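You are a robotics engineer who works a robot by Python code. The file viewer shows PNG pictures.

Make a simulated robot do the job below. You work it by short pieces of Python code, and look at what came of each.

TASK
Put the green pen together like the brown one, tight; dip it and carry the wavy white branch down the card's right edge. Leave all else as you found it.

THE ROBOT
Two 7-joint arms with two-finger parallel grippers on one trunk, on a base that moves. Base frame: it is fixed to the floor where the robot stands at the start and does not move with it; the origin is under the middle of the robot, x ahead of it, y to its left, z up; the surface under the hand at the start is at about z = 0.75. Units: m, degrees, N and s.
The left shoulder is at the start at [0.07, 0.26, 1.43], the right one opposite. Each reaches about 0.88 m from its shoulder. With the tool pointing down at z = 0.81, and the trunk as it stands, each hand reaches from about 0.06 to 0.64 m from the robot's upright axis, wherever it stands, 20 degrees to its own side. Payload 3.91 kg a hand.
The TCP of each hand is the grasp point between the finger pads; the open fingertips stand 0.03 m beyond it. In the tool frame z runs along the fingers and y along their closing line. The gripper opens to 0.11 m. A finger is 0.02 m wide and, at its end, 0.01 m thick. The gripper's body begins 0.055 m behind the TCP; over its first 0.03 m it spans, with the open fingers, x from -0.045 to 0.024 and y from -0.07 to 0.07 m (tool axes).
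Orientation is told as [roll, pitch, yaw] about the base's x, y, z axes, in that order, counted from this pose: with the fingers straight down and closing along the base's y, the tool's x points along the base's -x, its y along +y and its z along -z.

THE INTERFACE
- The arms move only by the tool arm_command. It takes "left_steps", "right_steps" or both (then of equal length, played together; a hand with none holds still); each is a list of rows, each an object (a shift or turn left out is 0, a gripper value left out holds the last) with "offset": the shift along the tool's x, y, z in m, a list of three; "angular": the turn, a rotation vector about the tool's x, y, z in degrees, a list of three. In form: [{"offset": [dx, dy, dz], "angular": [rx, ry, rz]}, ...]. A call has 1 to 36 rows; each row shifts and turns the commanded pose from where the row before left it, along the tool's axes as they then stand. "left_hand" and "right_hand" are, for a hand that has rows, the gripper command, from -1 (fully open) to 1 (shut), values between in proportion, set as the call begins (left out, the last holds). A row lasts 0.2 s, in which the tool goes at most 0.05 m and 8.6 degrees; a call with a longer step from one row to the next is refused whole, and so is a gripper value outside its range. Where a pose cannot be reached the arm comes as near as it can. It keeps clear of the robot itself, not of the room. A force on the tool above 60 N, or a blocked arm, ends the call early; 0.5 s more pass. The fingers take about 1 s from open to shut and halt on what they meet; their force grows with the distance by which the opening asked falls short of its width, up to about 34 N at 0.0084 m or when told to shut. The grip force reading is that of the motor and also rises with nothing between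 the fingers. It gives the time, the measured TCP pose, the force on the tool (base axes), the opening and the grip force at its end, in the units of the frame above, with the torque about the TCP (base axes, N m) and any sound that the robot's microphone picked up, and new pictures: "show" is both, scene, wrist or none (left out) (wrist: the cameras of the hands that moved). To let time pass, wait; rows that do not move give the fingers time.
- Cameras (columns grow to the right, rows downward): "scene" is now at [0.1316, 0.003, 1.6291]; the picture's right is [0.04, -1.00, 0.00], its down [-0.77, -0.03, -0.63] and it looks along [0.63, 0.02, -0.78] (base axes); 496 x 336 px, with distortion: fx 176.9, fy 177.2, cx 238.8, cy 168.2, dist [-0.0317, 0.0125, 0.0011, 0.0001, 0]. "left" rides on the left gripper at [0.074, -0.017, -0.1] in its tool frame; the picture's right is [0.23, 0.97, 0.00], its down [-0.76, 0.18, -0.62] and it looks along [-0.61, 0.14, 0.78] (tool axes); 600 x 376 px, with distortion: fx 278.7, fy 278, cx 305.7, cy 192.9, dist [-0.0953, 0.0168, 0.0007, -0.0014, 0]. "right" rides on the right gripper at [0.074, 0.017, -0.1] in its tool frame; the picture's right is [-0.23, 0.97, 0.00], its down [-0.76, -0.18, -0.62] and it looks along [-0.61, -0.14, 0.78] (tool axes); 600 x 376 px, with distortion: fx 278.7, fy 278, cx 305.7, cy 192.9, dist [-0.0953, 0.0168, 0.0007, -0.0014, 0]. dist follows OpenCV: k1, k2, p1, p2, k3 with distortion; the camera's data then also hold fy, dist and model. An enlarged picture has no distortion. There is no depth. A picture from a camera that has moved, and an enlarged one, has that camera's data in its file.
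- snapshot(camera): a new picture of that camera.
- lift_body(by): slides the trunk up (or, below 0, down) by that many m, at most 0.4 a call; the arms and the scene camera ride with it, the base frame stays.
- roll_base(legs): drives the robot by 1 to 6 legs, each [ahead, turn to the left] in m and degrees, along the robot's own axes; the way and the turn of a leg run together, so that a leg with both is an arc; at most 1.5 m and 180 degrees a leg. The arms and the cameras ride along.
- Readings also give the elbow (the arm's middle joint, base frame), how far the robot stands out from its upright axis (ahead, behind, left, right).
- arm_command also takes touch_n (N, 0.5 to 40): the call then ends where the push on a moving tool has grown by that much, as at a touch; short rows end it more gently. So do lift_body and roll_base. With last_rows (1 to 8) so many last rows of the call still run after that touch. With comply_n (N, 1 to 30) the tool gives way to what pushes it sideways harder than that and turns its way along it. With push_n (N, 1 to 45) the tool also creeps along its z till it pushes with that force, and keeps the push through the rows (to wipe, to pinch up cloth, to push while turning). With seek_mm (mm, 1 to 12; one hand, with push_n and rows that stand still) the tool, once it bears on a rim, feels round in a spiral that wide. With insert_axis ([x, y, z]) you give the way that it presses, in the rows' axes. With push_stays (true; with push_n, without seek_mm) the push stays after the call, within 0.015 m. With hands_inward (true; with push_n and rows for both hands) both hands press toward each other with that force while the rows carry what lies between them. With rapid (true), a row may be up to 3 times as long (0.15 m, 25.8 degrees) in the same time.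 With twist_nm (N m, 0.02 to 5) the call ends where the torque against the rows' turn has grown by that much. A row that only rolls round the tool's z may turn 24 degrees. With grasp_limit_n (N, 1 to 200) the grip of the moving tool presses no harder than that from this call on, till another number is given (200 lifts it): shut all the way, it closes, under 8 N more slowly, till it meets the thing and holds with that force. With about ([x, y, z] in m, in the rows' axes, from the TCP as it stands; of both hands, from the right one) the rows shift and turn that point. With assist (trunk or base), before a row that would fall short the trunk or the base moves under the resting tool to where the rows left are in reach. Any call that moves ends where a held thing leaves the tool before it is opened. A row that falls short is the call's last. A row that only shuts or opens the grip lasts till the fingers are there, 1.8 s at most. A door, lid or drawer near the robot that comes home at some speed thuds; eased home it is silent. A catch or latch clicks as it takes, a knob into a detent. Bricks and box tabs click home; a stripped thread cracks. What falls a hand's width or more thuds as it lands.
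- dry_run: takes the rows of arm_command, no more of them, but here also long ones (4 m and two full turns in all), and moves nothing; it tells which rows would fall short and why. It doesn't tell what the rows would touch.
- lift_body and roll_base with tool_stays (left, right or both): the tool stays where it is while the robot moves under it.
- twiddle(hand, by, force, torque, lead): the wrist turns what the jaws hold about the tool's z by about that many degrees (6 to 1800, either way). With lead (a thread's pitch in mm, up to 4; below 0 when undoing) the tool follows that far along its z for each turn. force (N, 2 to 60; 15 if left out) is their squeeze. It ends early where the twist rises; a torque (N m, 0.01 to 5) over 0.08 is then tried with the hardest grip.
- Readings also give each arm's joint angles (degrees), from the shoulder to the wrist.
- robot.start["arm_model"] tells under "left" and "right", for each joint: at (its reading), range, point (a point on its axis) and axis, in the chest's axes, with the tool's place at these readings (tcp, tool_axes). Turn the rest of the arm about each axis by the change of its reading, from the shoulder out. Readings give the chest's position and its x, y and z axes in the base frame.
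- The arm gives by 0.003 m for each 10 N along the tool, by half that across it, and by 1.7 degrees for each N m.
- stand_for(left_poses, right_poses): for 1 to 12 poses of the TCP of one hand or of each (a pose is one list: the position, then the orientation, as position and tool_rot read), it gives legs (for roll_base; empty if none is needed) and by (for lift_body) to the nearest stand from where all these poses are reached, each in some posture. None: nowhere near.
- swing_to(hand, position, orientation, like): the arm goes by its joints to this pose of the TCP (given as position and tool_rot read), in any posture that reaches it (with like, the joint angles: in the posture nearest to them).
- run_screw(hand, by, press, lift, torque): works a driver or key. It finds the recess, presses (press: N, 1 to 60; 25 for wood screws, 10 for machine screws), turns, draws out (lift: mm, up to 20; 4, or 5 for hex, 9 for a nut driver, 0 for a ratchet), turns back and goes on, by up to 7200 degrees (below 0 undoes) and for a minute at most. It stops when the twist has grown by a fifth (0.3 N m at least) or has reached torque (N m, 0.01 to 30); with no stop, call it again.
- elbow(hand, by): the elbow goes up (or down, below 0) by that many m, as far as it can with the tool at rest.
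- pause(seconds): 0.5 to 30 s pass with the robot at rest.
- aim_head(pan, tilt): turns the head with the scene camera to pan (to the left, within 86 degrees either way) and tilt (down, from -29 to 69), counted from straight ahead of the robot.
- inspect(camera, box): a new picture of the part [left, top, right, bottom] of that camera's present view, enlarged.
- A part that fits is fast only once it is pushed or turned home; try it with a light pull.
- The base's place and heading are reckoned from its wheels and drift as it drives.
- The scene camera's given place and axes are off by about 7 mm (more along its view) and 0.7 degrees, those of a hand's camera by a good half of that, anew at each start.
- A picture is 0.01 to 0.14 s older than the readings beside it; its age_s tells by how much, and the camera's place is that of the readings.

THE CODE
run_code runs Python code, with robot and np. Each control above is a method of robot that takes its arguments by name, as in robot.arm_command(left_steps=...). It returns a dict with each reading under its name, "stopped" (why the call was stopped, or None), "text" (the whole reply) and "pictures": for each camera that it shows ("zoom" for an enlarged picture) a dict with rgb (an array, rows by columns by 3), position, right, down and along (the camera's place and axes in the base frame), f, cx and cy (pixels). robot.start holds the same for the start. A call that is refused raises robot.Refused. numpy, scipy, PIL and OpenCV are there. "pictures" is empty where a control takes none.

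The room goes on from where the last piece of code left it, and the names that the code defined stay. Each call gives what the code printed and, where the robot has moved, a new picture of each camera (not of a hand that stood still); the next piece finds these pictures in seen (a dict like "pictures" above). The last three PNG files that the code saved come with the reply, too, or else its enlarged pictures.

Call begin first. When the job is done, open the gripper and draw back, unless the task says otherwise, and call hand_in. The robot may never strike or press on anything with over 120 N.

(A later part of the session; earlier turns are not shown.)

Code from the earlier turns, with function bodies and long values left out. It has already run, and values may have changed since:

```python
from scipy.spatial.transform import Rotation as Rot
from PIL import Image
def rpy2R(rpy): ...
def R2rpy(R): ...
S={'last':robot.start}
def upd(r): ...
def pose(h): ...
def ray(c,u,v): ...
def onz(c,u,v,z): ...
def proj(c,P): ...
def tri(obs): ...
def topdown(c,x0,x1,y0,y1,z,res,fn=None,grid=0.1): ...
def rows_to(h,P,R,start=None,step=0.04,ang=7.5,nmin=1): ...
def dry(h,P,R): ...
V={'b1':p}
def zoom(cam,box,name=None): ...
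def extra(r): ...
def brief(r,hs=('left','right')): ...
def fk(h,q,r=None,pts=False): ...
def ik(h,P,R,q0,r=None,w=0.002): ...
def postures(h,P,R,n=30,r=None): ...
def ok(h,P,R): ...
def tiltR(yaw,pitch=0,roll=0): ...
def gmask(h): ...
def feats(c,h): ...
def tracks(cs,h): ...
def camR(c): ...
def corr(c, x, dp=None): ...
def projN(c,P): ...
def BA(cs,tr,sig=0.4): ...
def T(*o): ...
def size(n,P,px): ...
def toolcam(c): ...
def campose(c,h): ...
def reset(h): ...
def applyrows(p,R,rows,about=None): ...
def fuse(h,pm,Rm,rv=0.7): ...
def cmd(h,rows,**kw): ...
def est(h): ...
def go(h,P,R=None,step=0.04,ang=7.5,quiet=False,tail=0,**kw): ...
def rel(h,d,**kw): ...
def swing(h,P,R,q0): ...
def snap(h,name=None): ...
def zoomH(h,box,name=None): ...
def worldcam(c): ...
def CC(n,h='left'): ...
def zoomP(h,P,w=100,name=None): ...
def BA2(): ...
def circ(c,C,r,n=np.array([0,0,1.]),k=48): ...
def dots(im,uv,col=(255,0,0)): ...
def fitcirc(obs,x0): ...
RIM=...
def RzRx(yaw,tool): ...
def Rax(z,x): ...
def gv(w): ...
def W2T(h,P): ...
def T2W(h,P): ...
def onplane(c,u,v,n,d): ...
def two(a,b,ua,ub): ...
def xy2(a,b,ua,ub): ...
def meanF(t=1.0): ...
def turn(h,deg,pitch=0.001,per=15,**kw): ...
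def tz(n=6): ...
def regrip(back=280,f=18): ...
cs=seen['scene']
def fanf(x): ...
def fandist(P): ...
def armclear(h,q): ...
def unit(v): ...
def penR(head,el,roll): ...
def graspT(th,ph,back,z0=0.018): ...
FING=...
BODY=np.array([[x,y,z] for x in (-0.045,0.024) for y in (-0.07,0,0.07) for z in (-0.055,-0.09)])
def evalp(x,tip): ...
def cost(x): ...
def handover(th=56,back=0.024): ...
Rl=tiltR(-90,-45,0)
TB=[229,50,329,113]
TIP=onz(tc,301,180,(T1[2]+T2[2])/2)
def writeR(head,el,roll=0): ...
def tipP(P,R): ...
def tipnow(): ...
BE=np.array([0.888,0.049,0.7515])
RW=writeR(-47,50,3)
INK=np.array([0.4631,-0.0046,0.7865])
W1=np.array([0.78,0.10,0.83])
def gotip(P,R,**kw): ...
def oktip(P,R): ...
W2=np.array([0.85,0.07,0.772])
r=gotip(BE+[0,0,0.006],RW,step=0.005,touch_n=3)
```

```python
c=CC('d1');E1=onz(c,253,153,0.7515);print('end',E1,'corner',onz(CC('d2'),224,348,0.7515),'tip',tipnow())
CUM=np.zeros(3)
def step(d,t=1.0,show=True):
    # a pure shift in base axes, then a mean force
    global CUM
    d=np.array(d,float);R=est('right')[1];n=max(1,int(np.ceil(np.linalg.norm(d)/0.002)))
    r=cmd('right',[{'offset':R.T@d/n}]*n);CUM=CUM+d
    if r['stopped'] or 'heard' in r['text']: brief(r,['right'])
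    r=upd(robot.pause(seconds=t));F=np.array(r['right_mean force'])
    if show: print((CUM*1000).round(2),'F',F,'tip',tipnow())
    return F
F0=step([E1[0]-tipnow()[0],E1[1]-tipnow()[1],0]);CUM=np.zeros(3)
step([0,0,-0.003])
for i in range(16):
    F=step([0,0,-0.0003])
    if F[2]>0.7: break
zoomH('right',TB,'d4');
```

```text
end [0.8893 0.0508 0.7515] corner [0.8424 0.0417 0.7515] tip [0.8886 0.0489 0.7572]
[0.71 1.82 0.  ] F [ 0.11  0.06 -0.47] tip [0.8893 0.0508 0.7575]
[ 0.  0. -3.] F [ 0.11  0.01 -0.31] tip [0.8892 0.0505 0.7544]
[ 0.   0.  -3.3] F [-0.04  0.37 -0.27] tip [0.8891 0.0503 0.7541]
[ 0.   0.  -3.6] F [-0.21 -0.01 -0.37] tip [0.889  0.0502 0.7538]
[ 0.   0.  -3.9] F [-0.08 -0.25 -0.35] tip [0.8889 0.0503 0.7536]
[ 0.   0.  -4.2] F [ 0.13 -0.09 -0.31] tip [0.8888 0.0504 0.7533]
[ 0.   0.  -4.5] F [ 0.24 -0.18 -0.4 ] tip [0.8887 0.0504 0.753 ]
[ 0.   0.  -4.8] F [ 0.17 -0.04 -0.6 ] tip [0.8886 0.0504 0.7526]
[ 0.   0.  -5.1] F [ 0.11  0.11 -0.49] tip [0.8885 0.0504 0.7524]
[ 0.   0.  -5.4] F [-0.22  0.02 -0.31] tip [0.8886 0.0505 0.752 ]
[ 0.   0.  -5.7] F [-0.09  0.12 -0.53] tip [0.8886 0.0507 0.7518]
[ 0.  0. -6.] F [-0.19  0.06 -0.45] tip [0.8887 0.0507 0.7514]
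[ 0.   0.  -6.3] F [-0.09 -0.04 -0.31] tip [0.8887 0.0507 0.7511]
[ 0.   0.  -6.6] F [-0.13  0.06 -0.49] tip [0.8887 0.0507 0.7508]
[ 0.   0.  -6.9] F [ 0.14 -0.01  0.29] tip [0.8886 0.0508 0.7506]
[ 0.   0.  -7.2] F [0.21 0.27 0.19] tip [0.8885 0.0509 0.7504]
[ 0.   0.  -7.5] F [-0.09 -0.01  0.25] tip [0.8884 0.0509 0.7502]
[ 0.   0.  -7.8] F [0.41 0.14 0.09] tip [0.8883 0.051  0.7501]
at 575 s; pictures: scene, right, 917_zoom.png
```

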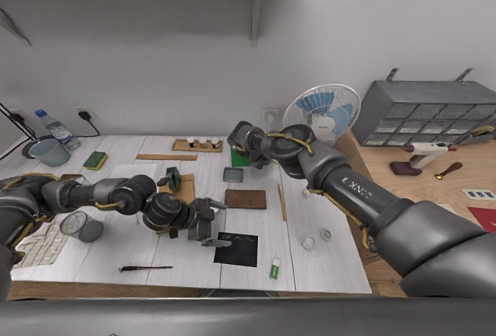

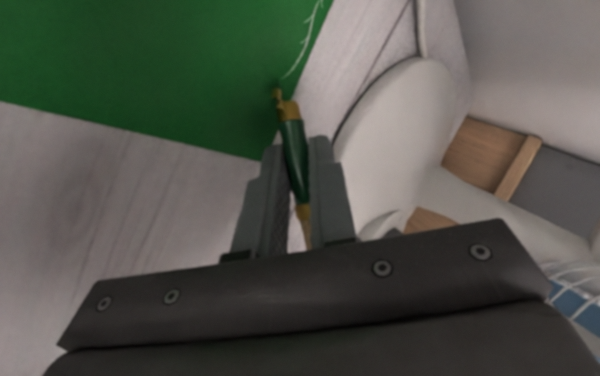

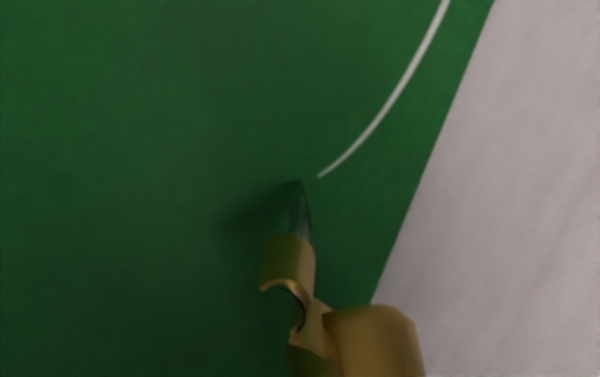

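```python
def endpix(z):
    im=z['rgb'].astype(float);m=(im[...,0]>75)&(im[...,2]>70)&(im[...,1]>im[...,0]+3)
    m[200:]=False;m[:, 380:]=False;m[:100]=False
    ys,xs=np.nonzero(m);k=np.argsort(xs-ys*0.7)[:12];return np.array([xs[k].mean(),ys[k].mean()])
print(endpix(V['d4']),proj(CC('d4'),E1))
crops=[V['d4']['rgb'][130:330,220:400]]
for i in range(5):
    step([0,0,0.0004],t=1.5);z=zoomH('right',TB);print('   ',endpix(z));crops.append(z['rgb'][130:330,220:400])
im=np.hstack(crops);im=np.clip(im.astype(float)*1.8,0,255).astype(np.uint8);Image.fromarray(im).save('o.png')
```

```text
[322.0833 173.    ] [315.6432 173.1992]
[ 0.   0.  -7.4] F [-0.07  0.03  0.07] tip [0.8882 0.051  0.7506]
    [324.25   171.6667]
[ 0.  0. -7.] F [ 0.02  0.04 -0.56] tip [0.888  0.051  0.7511]
    [320.75   164.8333]
[ 0.   0.  -6.6] F [-0.07  0.08 -0.27] tip [0.8879 0.0509 0.7516]
    [320.25   164.6667]
[ 0.   0.  -6.2] F [-0.1  -0.23 -0.3 ] tip [0.888  0.0508 0.752 ]
    [310.5    175.1667]
[ 0.   0.  -5.8] F [ 0.01 -0.1  -0.28] tip [0.888  0.0507 0.7523]
    [309.     164.5833]
at 585 s; pictures: scene, o.png
```

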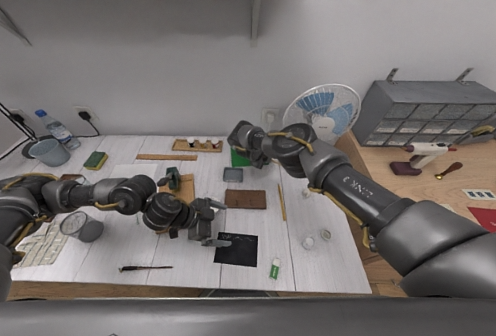

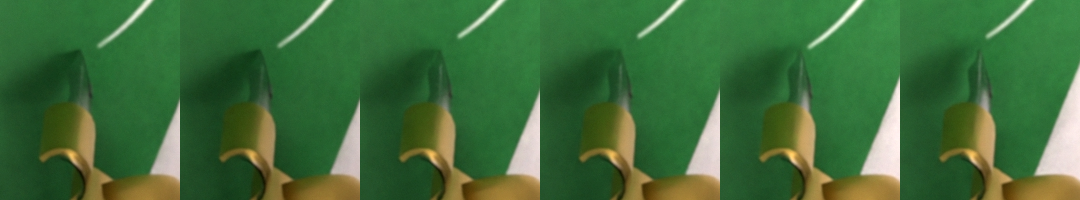

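```python
crops=[];LOG=[]
for i in range(9):
    F=step([0,0,-0.0005],t=1.5);z=zoomH('right',TB);print('   ',endpix(z),(S['last']['right_position']),campose(z,'right')[0]);crops.append(z['rgb'][130:330,220:400])
    if F[2]>1.0: break
im=np.hstack(crops[-6:]);im=np.clip(im.astype(float)*1.8,0,255).astype(np.uint8);Image.fromarray(im).save('o.png')
```

```text
[ 0.   0.  -6.3] F [ 0.06 -0.28 -0.19] tip [0.8882 0.0506 0.7519]
    [305.8333 177.5   ] [0.846, 0.0536, 0.7973] [0.845  0.0533 0.7975]
[ 0.   0.  -6.8] F [ 0.34 -0.07 -0.36] tip [0.8882 0.0507 0.7512]
    [313.0833 178.1667] [0.8443, 0.055, 0.7948] [0.8456 0.0538 0.7959]
[ 0.   0.  -7.3] F [ 0.07  0.05 -0.09] tip [0.8881 0.0508 0.7506]
    [313.5    181.1667] [0.8445, 0.055, 0.7945] [0.8458 0.0538 0.7956]
[ 0.   0.  -7.8] F [-0.34 -0.5   1.48] tip [0.8883 0.051  0.7501]
    [317.3333 183.9167] [0.846, 0.0557, 0.7946] [0.8454 0.0547 0.7959]
at 593 s; pictures: scene, o.png
```

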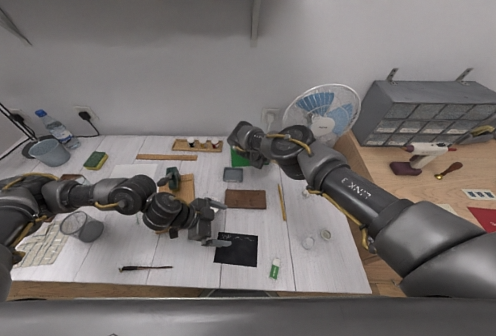

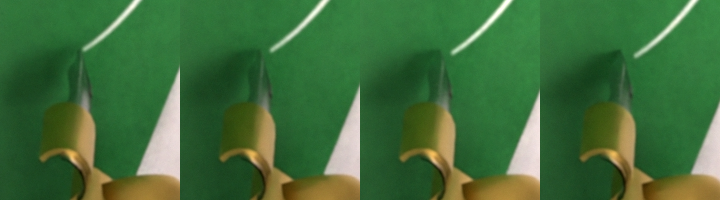

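```python
from scipy.interpolate import CubicSpline
ES=unit([0.1352,-0.0091,0]);ET=np.array([-ES[1],ES[0],0])
sp=CubicSpline([4.5,11,20.5,31,41,46.8,48.5],[11.0,8.0,5.9,9.6,13.1,11.8,10.9],bc_type='natural')
ss=np.linspace(48.3,4.5,400);tt=sp(ss);L=np.r_[0,np.cumsum(np.hypot(np.diff(ss),np.diff(tt)))];print('length',L[-1],tt.min(),tt.max())
def path(n):
    u=np.linspace(0,L[-1],n+1);return np.stack([np.interp(u,L,ss),np.interp(u,L,tt)],1)
def strokerows(st):
    R=est('right')[1];d=np.diff(st,axis=0)/1000
    return [{'offset':R.T@(a*ES+b*ET)} for a,b in d]
def down(): return [float(a) for a in est('right')[1].T@np.array([0,0,-1.])]
step([0,0,0.0004])
PT=path(33);t0=tipnow()
for k in range(3):
    r=cmd('right',strokerows(PT[k*11:k*11+12]),push_n=1,insert_axis=down());brief(r,['right']);print('tip',tipnow(),'want',t0+((PT[k*11+11]-PT[0])@np.stack([ES,ET]))/1000);meanF(1)
    zoomH('right',[200,10,380,123],'e%d'%k)
    if r['stopped']: break
```

```text
length 46.5604165115473 5.871191751718661 13.108571125897926
[ 0.   0.  -7.4] F [ 0.31 -0.03  0.7 ] tip [0.8884 0.051  0.7504]
right p [0.8298, 0.0562, 0.795] rot [40.6, -7.8, -139.2] F [-0.5, 1.0, 2.3] T [-0.01, -0.02, 0.01] w 0.0125 gf 34.0 q [75.3, -11.8, -123.9, 39.3, -72.8, -25.6, -80.4]
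  >> right joints allow a turn about the tool's z of: [360.0, -100.0]
tip [0.8733 0.0528 0.7503] want [0.8737 0.0518 0.7504]
meanF L [0.22, -0.24, -0.05] R [-0.24, 0.55, 1.12] T [0.02, 0.02, -0.02] [0.03, -0.07, 0.02]
right p [0.8153, 0.0518, 0.7947] rot [40.6, -7.7, -139.2] F [0.9, 0.0, 1.0] T [0.0, -0.09, -0.01] w 0.0125 gf 34.3 q [76.2, -9.1, -122.8, 46.9, -75.3, -28.1, -75.4]
  >> right joints allow a turn about the tool's z of: [360.0, -110.0]
tip [0.8589 0.0485 0.75  ] want [0.8589 0.0478 0.7504]
meanF L [0.01, -0.33, 0.0] R [0.12, -0.14, 0.71] T [-0.01, 0.0, 0.03] [0.05, -0.02, -0.01]
right p [0.8021, 0.0576, 0.7948] rot [40.6, -7.7, -139.3] F [0.5, 0.0, 1.5] T [0.0, -0.05, 0.0] w 0.0125 gf 33.8 q [76.4, -8.5, -121.9, 51.3, -77.8, -29.7, -71.4]
  >> right joints allow a turn about the tool's z of: [360.0, -110.0]
tip [0.8457 0.0542 0.7501] want [0.8447 0.0539 0.7504]
meanF L [0.11, 0.03, 0.0] R [0.12, -0.19, 0.77] T [-0.01, 0.02, -0.02] [-0.02, -0.07, 0.04]
at 606 s; pictures: scene, right, 952_zoom.png, 955_zoom.png, 958_zoom.png
```

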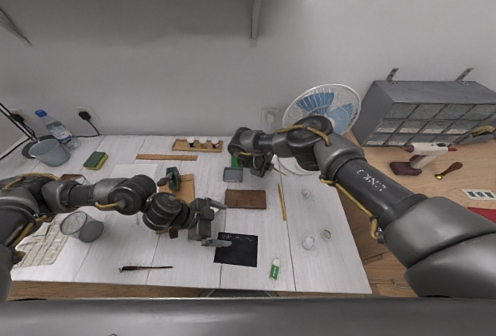

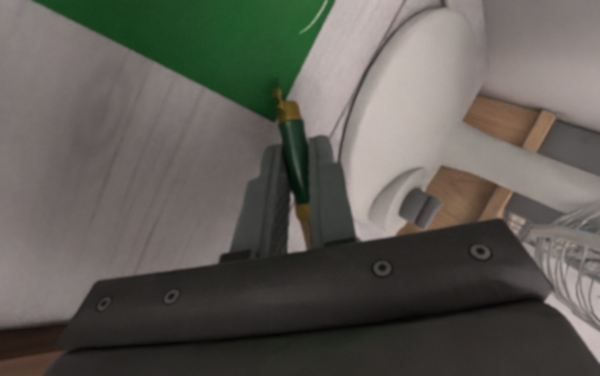

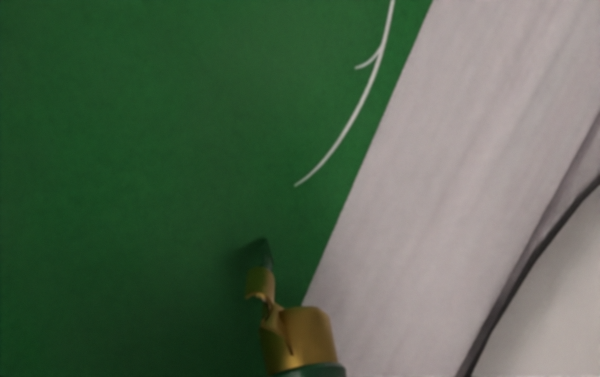

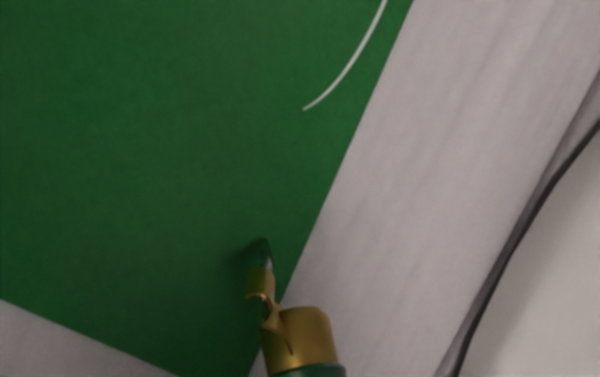

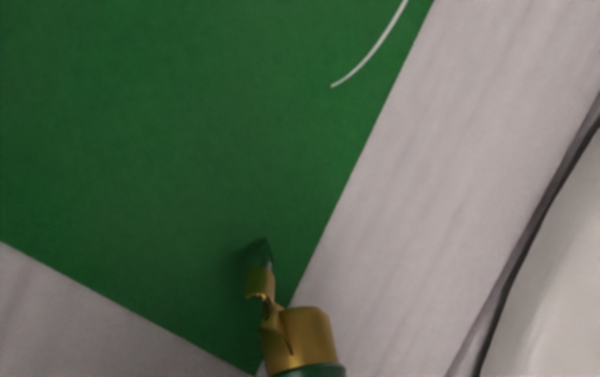

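```python
ZC=0.7507
for n,e in (('e0',(294,186)),('e1',(303,110)),('e2',(330,87))): print(n,'end',onz(CC(n),*e,ZC),'tip',onz(CC(n),264,238,ZC))
print('before',onz(CC('d1'),253,153,ZC),'corner',onz(CC('d2'),224,348,ZC))
for n,a,b in (('e0',(434,0),(303,303)),('e1',(412,0),(281,303)),('e2',(435,0),(290,303)),('d2',(364,0),(224,348))):
    A=onz(CC(n),*a,ZC);B=onz(CC(n),*b,ZC);print(n,A,B,np.degrees(np.arctan2(*(A-B)[1::-1])))
rel('right',[0,0,0.008],step=0.002);zoomH('right',[170,0,390,138],'e3');
```

```text
e0 end [0.8827 0.0513 0.7507] tip [0.8731 0.0537 0.7507]
e1 end [0.879  0.0505 0.7507] tip [0.8586 0.0495 0.7507]
e2 end [0.8711 0.0525 0.7507] tip [0.8454 0.0552 0.7507]
before [0.8894 0.0502 0.7507] corner [0.8422 0.0411 0.7507]
e0 [0.9201 0.0362 0.7507] [0.866  0.0405 0.7507] -4.555750199292477
e1 [0.903  0.0367 0.7507] [0.85   0.0413 0.7507] -4.967379328058538
e2 [0.8924 0.0374 0.7507] [0.8374 0.045  0.7507] -7.853581598102929
d2 [0.9331 0.0358 0.7507] [0.8422 0.0411 0.7507] -3.333449006458404
right p [0.8009, 0.0578, 0.8028] rot [40.6, -7.9, -139.3] F [0.4, 0.3, -0.3] T [-0.01, -0.03, -0.01] w 0.0125 gf 33.8 q [77.2, -8.1, -121.3, 52.8, -78.9, -29.6, -70.6]
  >> right joints allow a turn about the tool's z of: [250.0, -110.0]
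at 607 s; pictures: scene, right, 961_zoom.png
```

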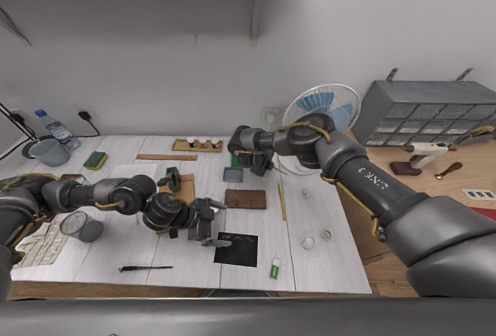

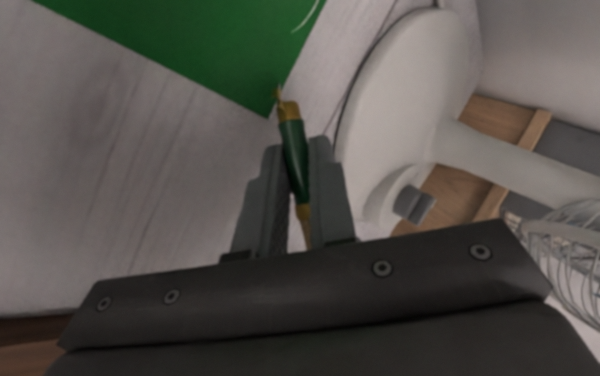

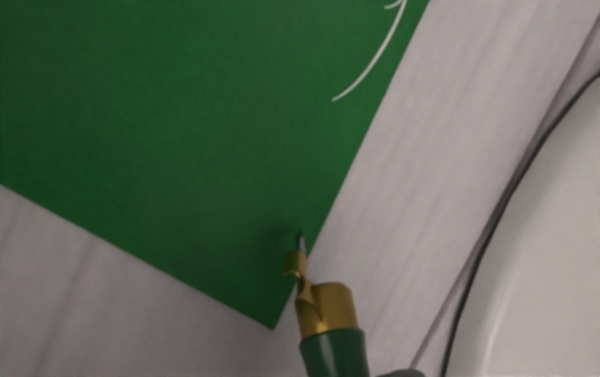

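```python
c=CC('e3');print('end',onz(c,332,100,ZC),'corner',onz(c,274,330,ZC),onz(c,429,0,ZC),onz(c,0,184,ZC))
gotip([0.80,0.09,0.80],RW,quiet=True)
gotip([0.62,0.06,0.85],tiltR(200,-5,0),quiet=True)
z=zoom('scene',[140,125,290,225]);V['sc2']=z
print(tri([(robot.start['pictures']['scene'],149,168),(cs,168,193)]),tri([(robot.start['pictures']['scene'],163,163),(cs,178,186)]))
```

```text
end [0.8709 0.0515 0.7507] corner [0.8222 0.0459 0.7507] [0.899  0.0357 0.7507] [0.8307 0.1085 0.7507]
(array([0.6883, 0.4828, 0.9324]), [0.0036173928106570004, 0.0036173928106573647]) (array([0.7769, 0.4687, 0.8564]), [0.006720622917037404, 0.006720622917037422])
at 610 s; pictures: scene, right, 965_zoom.png
```

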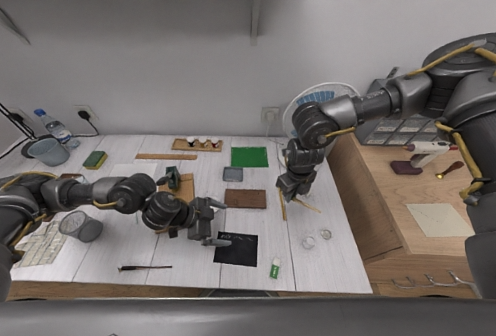

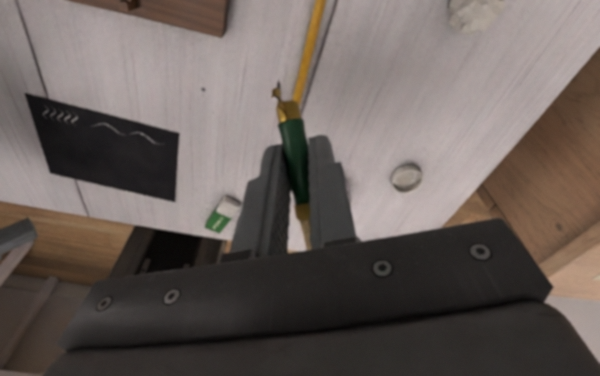

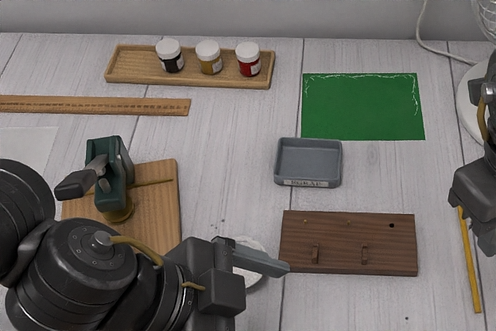

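```python
C0=np.array([0.8222,0.0459,ZC]);ES=unit([0.899-0.8222,0.0357-0.0459,0]);ET=np.array([-ES[1],ES[0],0])
def spheres(h,q,w=0.07):
    p,R,PP=fk(h,q,pts=True);t=np.linspace(0,1,6)[:,None];s=1 if h=='right' else -1
    C=[PP[3]+t*(PP[4]-PP[3]),PP[4]+t*(PP[5]-PP[4]),PP[5]+t*(p-0.1*R[:,2]-PP[5]),p+np.array([[-0.01,y,-0.075] for y in (-0.045,-0.015,0.015,0.045)])@R.T,(p+R@np.array([0.08,s*0.017,-0.11]))[None],
       p+np.array([[0,y*(w/2+0.008),z] for y in (-1,1) for z in (0.01,-0.015,-0.04)])@R.T]
    r=[0.055,0.06,0.048,0.038,0.03,0.014];return np.vstack(C),np.concatenate([[a]*len(c) for a,c in zip(r,C)])
QR=[ik('right',tipP(P,RW),RW,[76,-10,-123,42,-73,-26,-78])[0] for P in ([0.872,0.051,ZC],[0.828,0.056,ZC],[0.83,0.05,0.78])]
SR=[spheres('right',q,0.012) for q in QR]
OB=np.array([[0.688,0.483,0.932,0.03],[0.73,0.476,0.895,0.025],[0.777,0.469,0.85,0.04],[0.82,0.46,0.83,0.045],[1.0,0.29,0.785,0.025],[1.005,0.35,0.785,0.025],[0.82,0.255,0.755,0.02],[0.82,0.21,0.755,0.02]])
def leftpose(s,t,yaw,pitch):
    R=tiltR(yaw,pitch,0);K=C0+s*ES+t*ET;return K-R@np.array([0.009 if pitch<0 else -0.009,0,0.0295]),R
res=[]
for s in (0.055,0.07,0.09):
  for t in (0.135,0.15):
    for yaw in (-97,-80,-65):
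      for pitch in (-25,-35,-45):
        p,R=leftpose(s,t,yaw,pitch);q,e=ik('left',p,R,[72,-2,-105,40,-60,-10,90])
        C,r=spheres('left',q);d=min((np.linalg.norm(C[:,None]-c[None],axis=2)-r[:,None]-rr[None]).min() for c,rr in SR)
        do=(np.linalg.norm(C[:,None]-OB[None,:,:3],axis=2)-r[:,None]-OB[None,:,3]).min()
        if e<0.05: res.append((d,s,t,yaw,pitch,do,q))
res.sort(key=lambda a:-a[0])
for a in res[:14]: print(np.round(a[:6],3),a[6].round(0))
```

```text
[  0.022   0.055   0.15  -80.    -45.      0.009] [  68.    1. -107.   27.  -24.   31.   61.]
[  0.021   0.07    0.15  -80.    -45.      0.022] [  67.   -6. -127.   13.   -6.   44.   81.]
[  0.009   0.055   0.135 -80.    -45.      0.014] [  68.   -2. -109.   25.  -23.   32.   63.]
[  0.009   0.07    0.15  -65.    -45.      0.023] [ 66.   5. -99.  40. -24.  11.  69.]
[  0.006   0.055   0.15  -65.    -45.      0.013] [ 66.   8. -98.  47. -23.   6.  70.]
[  0.006   0.055   0.15  -80.    -35.      0.012] [  72.   -6. -121.   21.  -26.   35.   71.]
[  0.005   0.09    0.15  -65.    -45.      0.02 ] [  67.   -1. -103.   25.  -22.   20.   70.]
[ -0.003   0.07    0.135 -65.    -45.      0.013] [ 66.   3. -99.  38. -23.  11.  69.]
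[ -0.006   0.055   0.135 -65.    -45.      0.013] [ 66.   6. -98.  46. -23.   6.  70.]
[ -0.007   0.09    0.135 -65.    -45.      0.017] [  67.   -4. -106.   21.  -21.   22.   73.]
[ -0.007   0.055   0.135 -80.    -35.      0.02 ] [  71.   -9. -126.   19.  -22.   37.   77.]
[ -0.009   0.055   0.15  -65.    -35.      0.02 ] [  70.    2. -101.   39.  -34.    8.   72.]
[ -0.01   0.07   0.15 -65.   -35.     0.03] [  70.   -3. -105.   28.  -33.   16.   72.]
[ -0.011   0.09    0.15  -65.    -35.      0.029] [  70.  -11. -139.   13.  -11.   35.  103.]
at 610 s; pictures: none, as the robot has not moved
```

```python
def rightset(hd,el,ro):
    R=writeR(hd,el,ro);Q=[ik('right',tipP(P,R),R,[76,-5,-118,45,-70,-26,-78]) for P in ([0.872,0.051,ZC+0.005],[0.828,0.056,ZC])]
    p=tipP([0.872,0.051,ZC],R)
    return R,[spheres('right',q,0.012) for q,e in Q],min(armclear('right',q).min() for q,e in Q),(p+FING@R.T)[:,2].min()-ZC,(p+BODY@R.T)[:,2].min()-ZC,Q[0][0]
LS=[]
for s in (0.06,0.08,0.10):
  for t in (0.155,):
    for yaw in (-85,-70,-55):
      for pitch in (-35,-45):
        p,R=leftpose(s,t,yaw,pitch);q,e=ik('left',p,R,[72,-2,-105,40,-60,-10,90]);C,r=spheres('left',q,0.06)
        do=(np.linalg.norm(C[:,None]-OB[None,:,:3],axis=2)-r[:,None]-OB[None,:,3]).min()
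        if e<0.05 and q[3]>20: LS.append((s,t,yaw,pitch,do,q,C,r))
for hd,el,ro in ((-47,50,3),(-35,50,0),(-25,48,0),(-15,45,0),(-35,56,0),(-47,58,0)):
    R,SR,fan,fi,bo,qr=rightset(hd,el,ro);out=[]
    for s,t,yaw,pitch,do,q,C,r in LS:
        D=[(np.linalg.norm(C[:,None]-c[None],axis=2)-r[:,None]-rr[None]) for c,rr in SR];D=min(D,key=lambda a:a.min())
        out.append((D.min(),s,yaw,pitch,do,*np.unravel_index(D.argmin(),D.shape)))
    out.sort(key=lambda a:-a[0]);print((hd,el,ro),'fan %.3f fing %.4f body %.3f'%(fan,fi,bo),qr.round(0))
    for o in out[:3]: print('    ',np.round(o,3))
```

```text
(-47, 50, 3) fan 0.041 fing 0.0113 body 0.038 [  76.  -10. -121.   42.  -75.  -28.  -80.]
     [  0.018   0.08  -70.    -45.      0.02   18.     22.   ]
     [  0.016   0.06  -70.    -45.      0.017  18.     22.   ]
     [  0.004   0.08  -55.    -45.      0.014  18.     22.   ]
(-35, 50, 0) fan 0.032 fing 0.0105 body 0.038 [  79.   -3. -122.   59.  -69.  -33.  -81.]
     [  0.027   0.06  -70.    -45.      0.017  18.     22.   ]
     [  0.027   0.08  -70.    -45.      0.02   18.     22.   ]
     [  0.014   0.1   -55.    -45.      0.016  18.     22.   ]
(-25, 48, 0) fan 0.026 fing 0.0095 body 0.034 [  81.    2. -126.   69.  -61.  -38.  -86.]
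     [  0.036   0.08  -70.    -45.      0.02   18.     22.   ]
     [  0.032   0.06  -70.    -45.      0.017  18.     22.   ]
     [  0.026   0.1   -55.    -45.      0.016  18.     22.   ]
(-15, 45, 0) fan 0.023 fing 0.0081 body 0.028 [  84.    5. -133.   77.  -49.  -42.  -93.]
     [  0.051   0.08  -70.    -45.      0.02   18.     22.   ]
     [  0.045   0.06  -70.    -45.      0.017  18.     22.   ]
     [  0.043   0.1   -55.    -45.      0.016  18.     22.   ]
(-35, 56, 0) fan 0.020 fing 0.0133 body 0.050 [  80.   -1. -120.   57.  -68.  -27.  -86.]
     [  0.036   0.06  -70.    -45.      0.017  18.     22.   ]
     [  0.036   0.08  -70.    -45.      0.02   18.     22.   ]
     [  0.021   0.08  -55.    -45.      0.014  18.     22.   ]
(-47, 58, 0) fan 0.027 fing 0.0143 body 0.054 [  78.   -7. -117.   41.  -73.  -21.  -83.]
     [  0.035   0.08  -70.    -45.      0.02   18.     22.   ]
     [  0.034   0.06  -70.    -45.      0.017  18.     22.   ]
     [  0.022   0.1   -55.    -45.      0.016  18.     22.   ]
at 610 s; pictures: none, as the robot has not moved
```

```python
RD=tiltR(190,-20,0);RW=writeR(-38,50,1)
gotip([0.50,0.0,0.85],RD,quiet=True)
PLc,RLc=leftpose(0.08,0.15,-70,-42);print(PLc)
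way=[([0.58,0.24,0.95],tiltR(-80,-30,0)),([0.72,0.20,0.93],tiltR(-70,-30,0)),([0.86,0.205,0.86],tiltR(-70,-38,0)),(PLc+[0,0,0.02],RLc)]
q=np.array(S['last']['left_joint angles']);p0,R0_=est('left')
for P,R in way:
    for f in (0.33,0.66,1):
        p=p0+f*(np.array(P)-p0);Rr=R0_@Rot.from_rotvec(f*Rot.from_matrix(R0_.T@R).as_rotvec()).as_matrix();q,e=ik('left',p,Rr,q);C,r=spheres('left',q,0.06)
        print(p.round(2),q.round(0),round(e,2),(np.linalg.norm(C[:,None]-OB[None,:,:3],axis=2)-r[:,None]-OB[None,:,3]).min().round(3))
    p0,R0_=np.array(P),R
```

```text
[0.9168 0.1963 0.7786]
[0.55 0.27 0.9 ] [ 67.  33. -93. 135. -48. -33.  91.] 0.0 0.1
[0.57 0.26 0.92] [ 77.  26. -94. 134. -57. -31. 110.] 0.0 0.126
[0.58 0.24 0.95] [ 86.  19. -95. 132. -64. -25. 124.] 0.0 0.145
[0.63 0.23 0.94] [ 85.  19. -94. 123. -61. -23. 117.] 0.0 0.128
[0.67 0.21 0.94] [ 84.  19. -94. 113. -59. -20. 112.] 0.0 0.12
[0.72 0.2  0.93] [ 84.  17. -94. 102. -57. -17. 107.] 0.0 0.122
[0.77 0.2  0.91] [ 81.  18. -95.  93. -50. -14.  96.] 0.0 0.11
[0.81 0.2  0.88] [ 79.  17. -96.  82. -43.  -8.  86.] 0.0 0.09
[0.86 0.2  0.86] [ 77.  14. -98.  67. -38.  -0.  78.] 0.0 0.066
[0.88 0.2  0.84] [ 75.  12. -99.  59. -34.   4.  74.] 0.0 0.051
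[0.9  0.2  0.82] [  73.    8. -100.   48.  -31.   10.   71.] 0.0 0.044
[0.92 0.2  0.8 ] [  71.    2. -104.   33.  -28.   19.   68.] 0.0 0.039
at 611 s; pictures: scene, right
```

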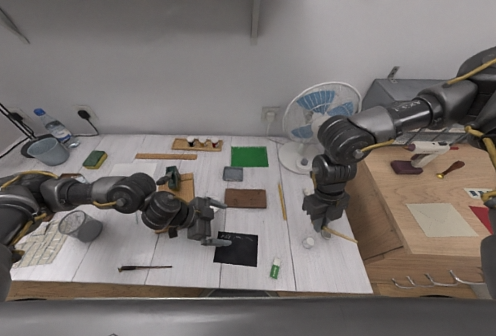

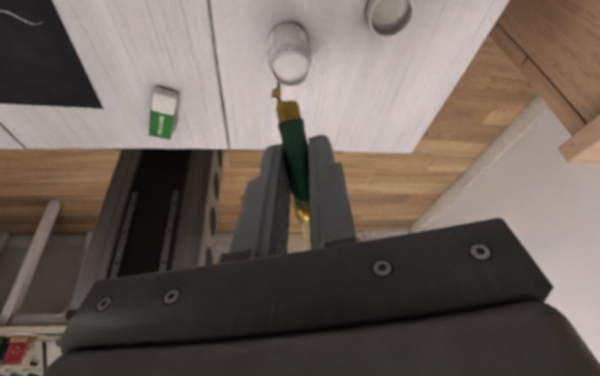

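```python
for i,(P,R) in enumerate(way):
    if not ok('left',P,R): break
    r=go('left',P,R,grip=gv(0.06),step=0.03,quiet=True);C,rr=spheres('left',r['left_joint angles'],0.06)
    d=(np.linalg.norm(C[:,None]-OB[None,:,:3],axis=2)-rr[:,None]-OB[None,:,3]).min();print(r['left_position'],r['left_joint angles'],d.round(3),r['stopped'])
    if r['stopped'] or d<0.02: break
zoom('scene',[170,110,300,197]);
```

```text
[0.5795, 0.2399, 0.9515] [84.0, 18.8, -94.7, 131.2, -63.5, -26.6, 122.2] 0.147 None
[0.7218, 0.1997, 0.9285] [82.3, 16.9, -92.6, 101.4, -57.4, -17.9, 105.2] 0.121 None
[0.8592, 0.2042, 0.8596] [74.6, 14.2, -94.2, 66.2, -39.3, -1.4, 74.8] 0.067 None
[0.9165, 0.1976, 0.7989] [69.3, 0.4, -98.7, 28.6, -31.1, 19.6, 62.7] 0.04 None
at 617 s; pictures: scene, left, 977_zoom.png
```

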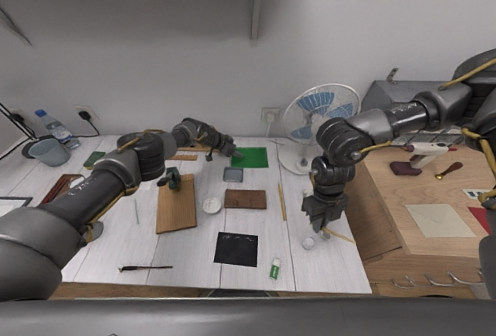

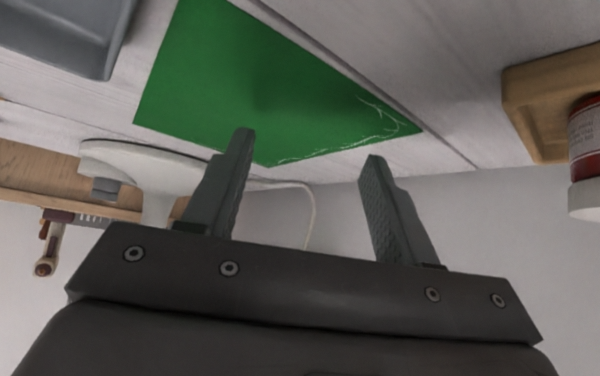

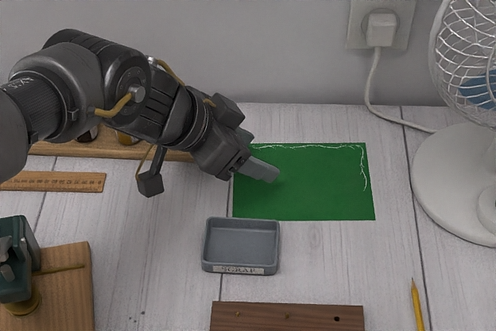

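```python
go('left',PLc+[0,0,0.005],RLc,step=0.005,quiet=True,touch_n=3)
r=go('left',PLc+[0,0,-0.004],RLc,step=0.001,touch_n=2.5);meanF()
for i in range(6):
    rel('left',[0,0,-0.0008],quiet=True);r=meanF()
    if r['left_mean force'][2]>7: break
print(est('left')[0],est('left')[1].T@np.array(r['left_ft_torque']))
zoomH('left',[180,70,440,233],'lc');
```

```text
left p [0.9177, 0.1953, 0.7787] rot [0.0, -42.0, -69.9] F [-0.2, -0.7, 0.4] T [-0.02, 0.01, -0.01] w 0.0601 gf 0.1 q [67.2, -5.5, -105.0, 15.8, -27.2, 27.9, 64.4]
  >> left joints allow a turn about the tool's z of: [280.0, -110.0]
  >> stopped in row 8 (left hand): the force on the tool changed by as much as was asked; the commanded pose now lies on the row's line, as far along as the tool got
STOPPED stopped in row 8 (left hand): the force on the tool changed by as much as was asked; the commanded pose now lies on the row's line, as far along as the tool got
meanF L [0.12, 0.16, 0.88] R [0.11, 0.13, -0.38] T [0.01, -0.02, -0.03] [-0.01, -0.01, 0.01]
meanF L [-0.19, -0.19, 0.81] R [0.06, 0.06, -0.43] T [-0.02, -0.02, 0.05] [-0.02, -0.01, -0.02]
meanF L [0.02, 0.68, 3.14] R [0.08, 0.01, -0.04] T [-0.02, 0.0, 0.01] [0.03, -0.01, 0.04]
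meanF L [1.3, 0.59, 5.31] R [-0.07, 0.16, -0.47] T [-0.11, -0.03, 0.02] [-0.01, -0.02, -0.01]
meanF L [0.33, 0.67, 6.78] R [-0.22, -0.32, -0.66] T [-0.09, 0.06, 0.02] [-0.02, -0.01, -0.01]
meanF L [0.71, 0.56, 6.81] R [0.38, -0.22, -0.35] T [-0.12, 0.04, 0.03] [-0.01, 0.0, 0.01]
meanF L [-1.0, 1.07, 9.04] R [0.33, -0.01, -0.34] T [-0.1, 0.04, 0.04] [0.01, 0.03, -0.01]
[0.9184 0.196  0.7769] [ 0.0264 -0.08   -0.0781]
at 630 s; pictures: scene, left, 994_zoom.png
```

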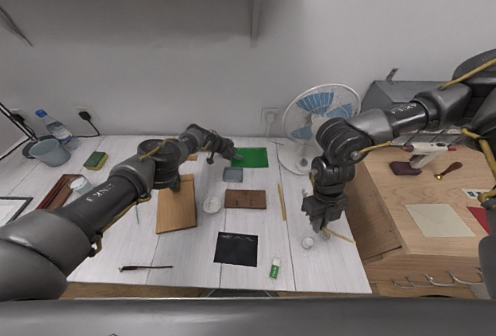

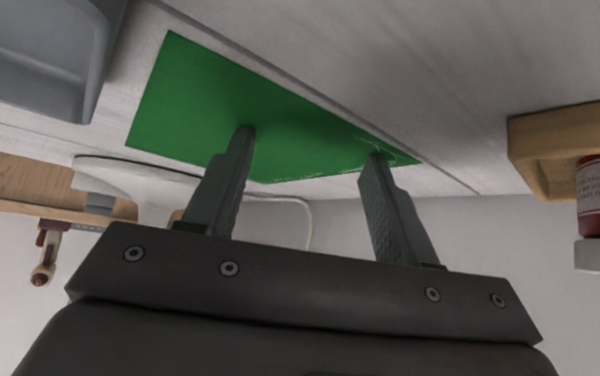

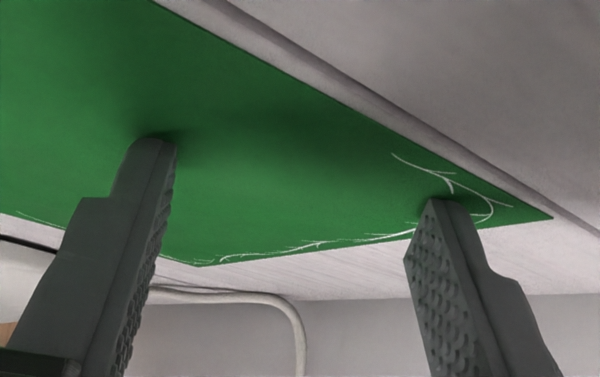

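```python
BE=np.array([0.8709,0.0515,ZC])
WAY=[([0.62,0.05,0.85],tiltR(205,0,0)),([0.76,0.07,0.81],RW),([0.83,0.06,0.77],RW)]
def armgap():
    C,r=spheres('left',S['last']['left_joint angles'],0.06);c,rr=spheres('right',S['last']['right_joint angles'],0.012)
    return round(float((np.linalg.norm(C[:,None]-c[None],axis=2)-r[:,None]-rr[None]).min()),3)
def tocard():
    for P,R in WAY:
        assert oktip(P,R)
        r=gotip(P,R,quiet=True,step=0.03);assert not r['stopped']
        print(r['right_joint angles'],armclear('right',r['right_joint angles']).min(),armgap())
    assert oktip(BE+[0,0,0.005],RW)
    r=gotip(BE+[0,0,0.005],RW,step=0.005,quiet=True,touch_n=3);print(r['right_joint angles'],armclear('right',r['right_joint angles']).min(),armgap(),r['left_ft_force'])
tocard()
zoomH('right',TB,'d1');zoomH('right',[200,10,380,170],'d2');zoom('scene',[190,105,320,192]);
```

```text
[98.4, 26.2, -118.2, 123.4, -65.4, -6.9, -28.9] 0.125 0.239
[93.6, -9.2, -137.0, 94.5, -77.0, -22.2, -39.0] 0.102 0.088
[86.2, -7.1, -135.0, 72.2, -70.7, -24.0, -59.9] 0.053 0.035
[80.5, -6.5, -129.2, 56.4, -68.0, -26.1, -75.4] 0.035 0.015 [0.7, 1.2, 8.3]
at 637 s; pictures: scene, right, 1004_zoom.png, 1005_zoom.png, 1006_zoom.png
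```

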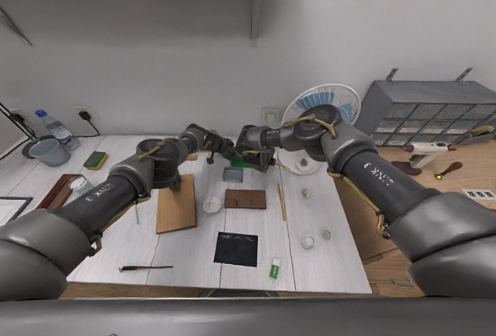

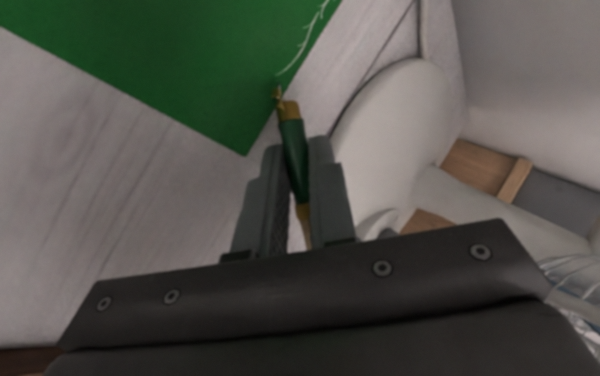

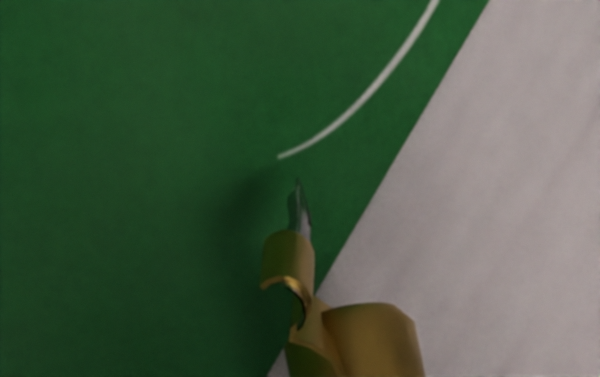

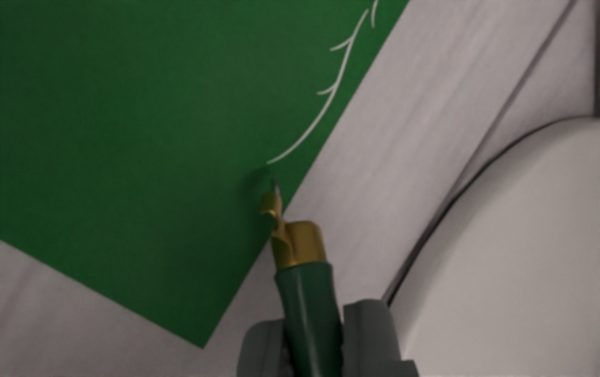

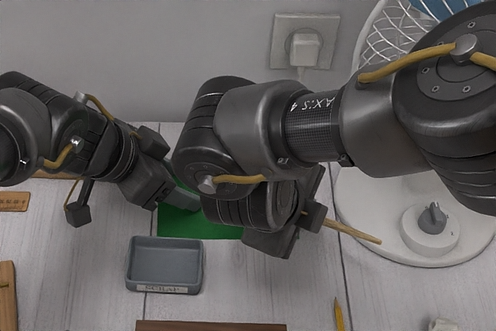

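```python
TIP=onz(toolcam(V['d1']),297.5,179,TIP[2])
c=CC('d1');E=onz(c,277,157,ZC);c2=CC('d2');K=onz(c2,203,349,ZC);A=onz(c2,410,0,ZC);B=onz(c2,0,240,ZC)
ES=unit(A-K);ET=np.array([-ES[1],ES[0],0]);print(E,K,np.degrees(np.arctan2(ES[1],ES[0])),unit(B-K)@ES,'end s,t',(E-K)@ES*1000,(E-K)@ET*1000)
def ST(s,t): return K+(s*ES+t*ET)/1000
se,te=(E-K)@ES*1000,(E-K)@ET*1000
sp=CubicSpline([5,11.5,21,31.5,se-5.8,se,se+1.7],[11.0,8.0,6.0,9.6,te+1.3,te,te-0.9],bc_type='natural')
ss=np.linspace(se+1.5,5,400);tt=sp(ss);L=np.r_[0,np.cumsum(np.hypot(np.diff(ss),np.diff(tt)))];PT=path(35)
def pendown(P):
    gotip(P+[0,0,0.002],RW,step=0.002,quiet=True);gotip(P+[0,0,0.0003],RW,step=0.001,quiet=True)
    for i in range(10):
        r=upd(robot.pause(seconds=0.6));F=r['right_mean force'];print('  F',F,tipnow())
        if F[2]>0.05: break
        cmd('right',[{'offset':np.array(down())*0.0003}])
pendown(ST(*PT[0]))
zoomH('right',TB,'d4')
r=cmd('right',strokerows(PT),push_n=1,insert_axis=down());brief(r,['right']);meanF(0.6);print(tipnow(),ST(*PT[-1]))
zoomH('right',[200,0,380,113],'e2')
rel('right',[0,0,0.005],step=0.002,quiet=True);
```

```text
[0.872  0.0509 0.7507] [0.824  0.0456 0.7507] -7.888028019326698 -0.002683156905510768 end s,t 46.87185429433105 11.84468274354967
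  F [-0.11, -0.05, -0.42] [0.8738 0.0498 0.7508]
  F [-0.09, 0.23, 0.13] [0.874  0.0498 0.7504]
right p [0.7862, 0.0524, 0.7945] rot [40.4, -6.5, -132.0] F [0.1, -0.7, 0.4] T [0.0, 0.0, -0.02] w 0.0125 gf 33.8 q [78.9, -3.2, -123.3, 66.5, -75.6, -34.2, -68.5]
  >> right joints allow a turn about the tool's z of: [250.0, -110.0]
meanF L [0.05, 1.16, 8.91] R [-0.09, 0.12, -0.05] T [-0.14, 0.12, -0.03] [0.0, 0.0, 0.0]
[0.8303 0.0556 0.7502] [0.8305 0.0558 0.7507]
at 649 s; pictures: scene, right, 1013_zoom.png, 1016_zoom.png
```

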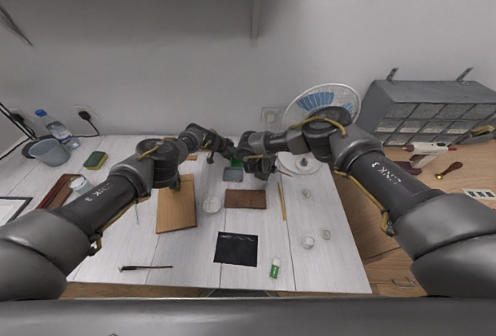

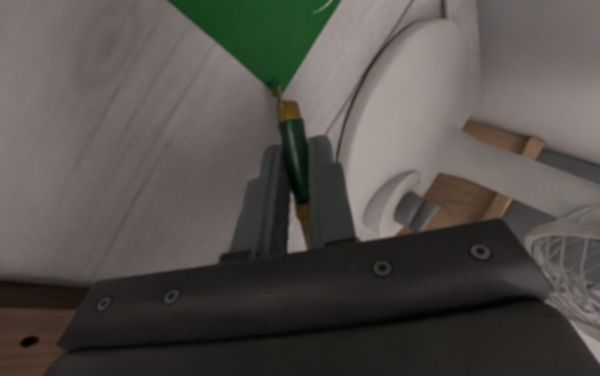

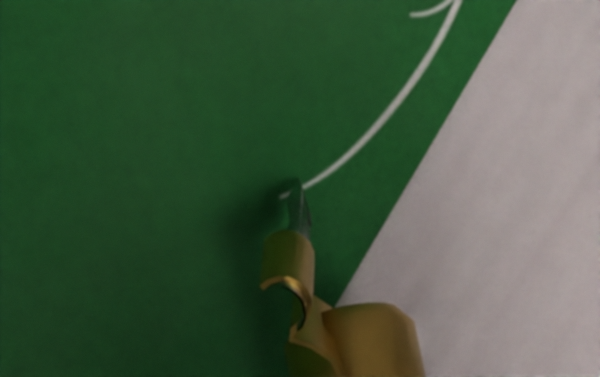

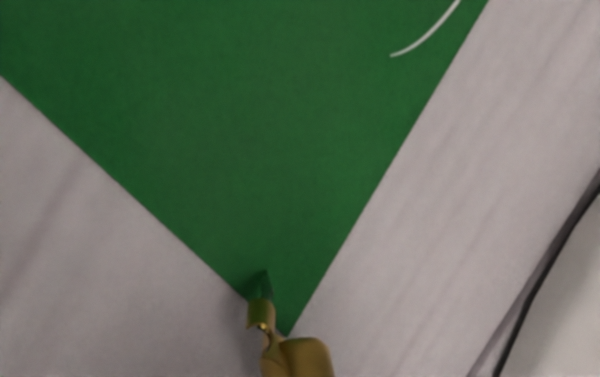

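```python
c=CC('e2');Ee=onz(c,390,56,ZC);Tt=onz(c,264,271,ZC);print('end now',Ee,'was',E,'tip s,t',(Tt-Ee)@ES*1000+se,(Tt-Ee)@ET*1000+te)
def topot():
    for P,R in WAY[::-1]:
        r=gotip(P,R,quiet=True,step=0.03);assert not r['stopped']
    gotip([0.50,0.0,0.84],RD,quiet=True)
topot()
hd=unit([*(RD[:2,0]),0]);DIP=INK+hd*0.003
assert oktip(DIP+[0,0,0.012],RD)
r=gotip(DIP+[0,0,0.012],RD,step=0.01);print(oktip(DIP-[0,0,0.009],RD),tipnow())
z=zoomH('right',[200,20,360,120],'i3');c=CC('i3');im=z['rgb'].copy()
dots(im,circ(c,RIM[:3],0.0135));dots(im,proj(c,DIP),(0,255,255));Image.fromarray(im).save('o.png')
```

```text
end now [0.8709 0.0507 0.7507] was [0.872  0.0509 0.7507] tip s,t 5.506521589024892 11.604926949957376
right p [0.4488, -0.0081, 0.8574] rot [0.2, -20.1, -170.3] F [-0.8, -0.5, -0.5] T [0.04, -0.03, 0.0] w 0.0125 gf 33.8 q [92.0, 29.7, -126.1, 132.6, -65.4, -1.7, -9.7]
  >> right joints allow a turn about the tool's z of: [180.0, -160.0]
True [ 0.4656 -0.0034  0.7979]
at 656 s; pictures: scene, right, o.png
```

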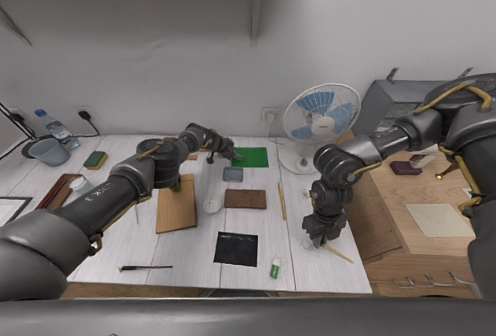

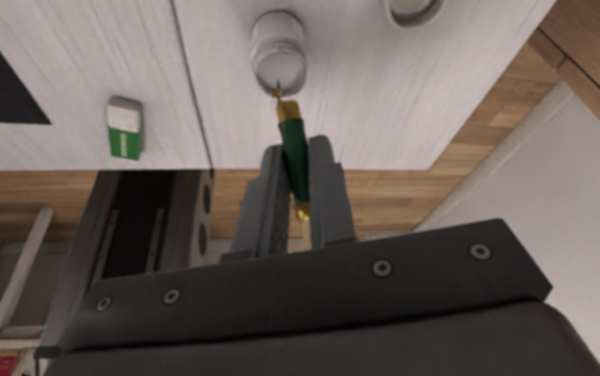

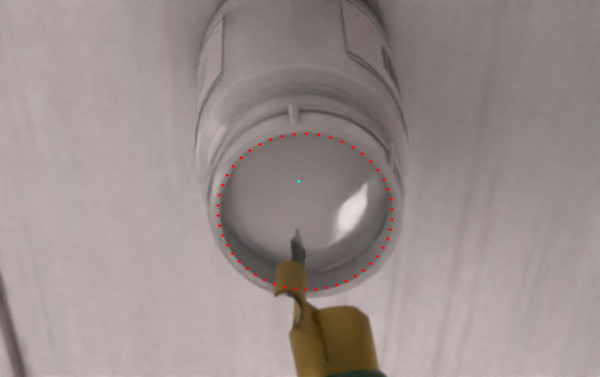

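```python
zoomH('right',TB,'dry')
def dip(depth=0.008):
    r=gotip(DIP-[0,0,depth],RD,step=0.003,touch_n=2.5,quiet=True);print(tipnow());meanF(1.0)
    zoomH('right',TB,'dip')
    gotip(DIP+[0,0,0.012],RD,step=0.003,quiet=True);r=upd(robot.pause(seconds=1.0));extra(r)
    zoomH('right',TB,'wet')
dip()
```

```text
[ 0.466  -0.0045  0.7785]
meanF L [-0.14, 0.92, 8.52] R [-0.12, -0.11, -0.14] T [-0.14, 0.08, 0.05] [0.01, 0.01, -0.02]
at 661 s; pictures: scene, 1028_zoom.png, 1031_zoom.png, 1034_zoom.png
```

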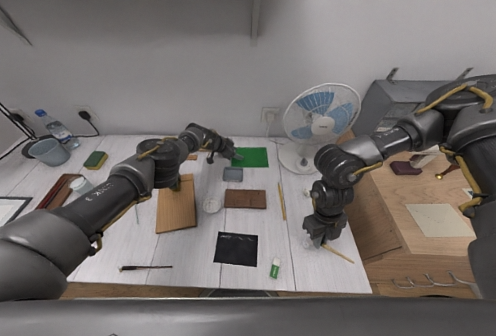

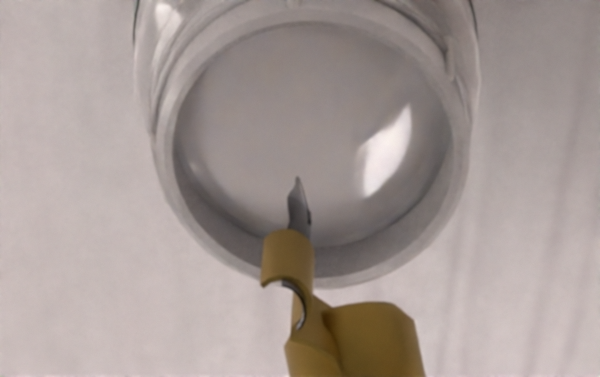

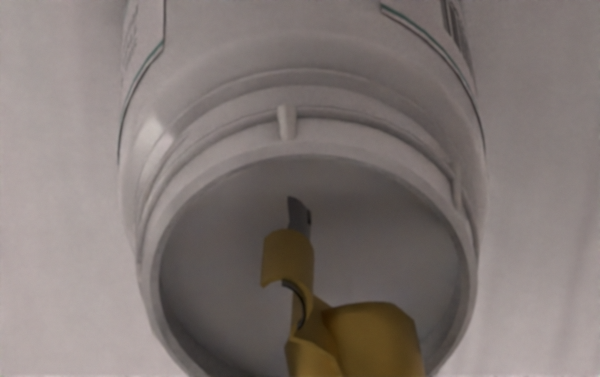

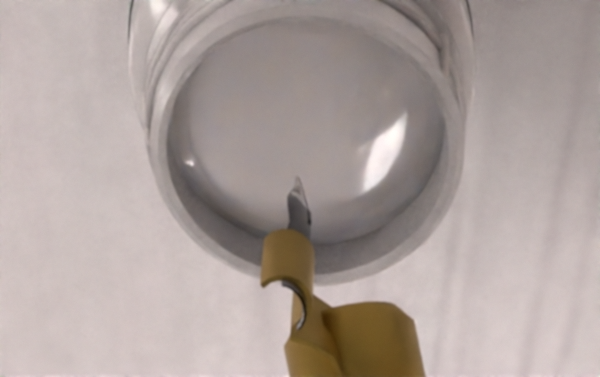

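```python
dip(0.011)
```

```text
[ 0.4661 -0.0042  0.7755]
meanF L [-0.13, 0.76, 8.31] R [0.09, 0.09, -0.44] T [-0.14, 0.12, 0.01] [0.01, 0.0, 0.03]
at 667 s; pictures: scene, 1038_zoom.png, 1041_zoom.png
```

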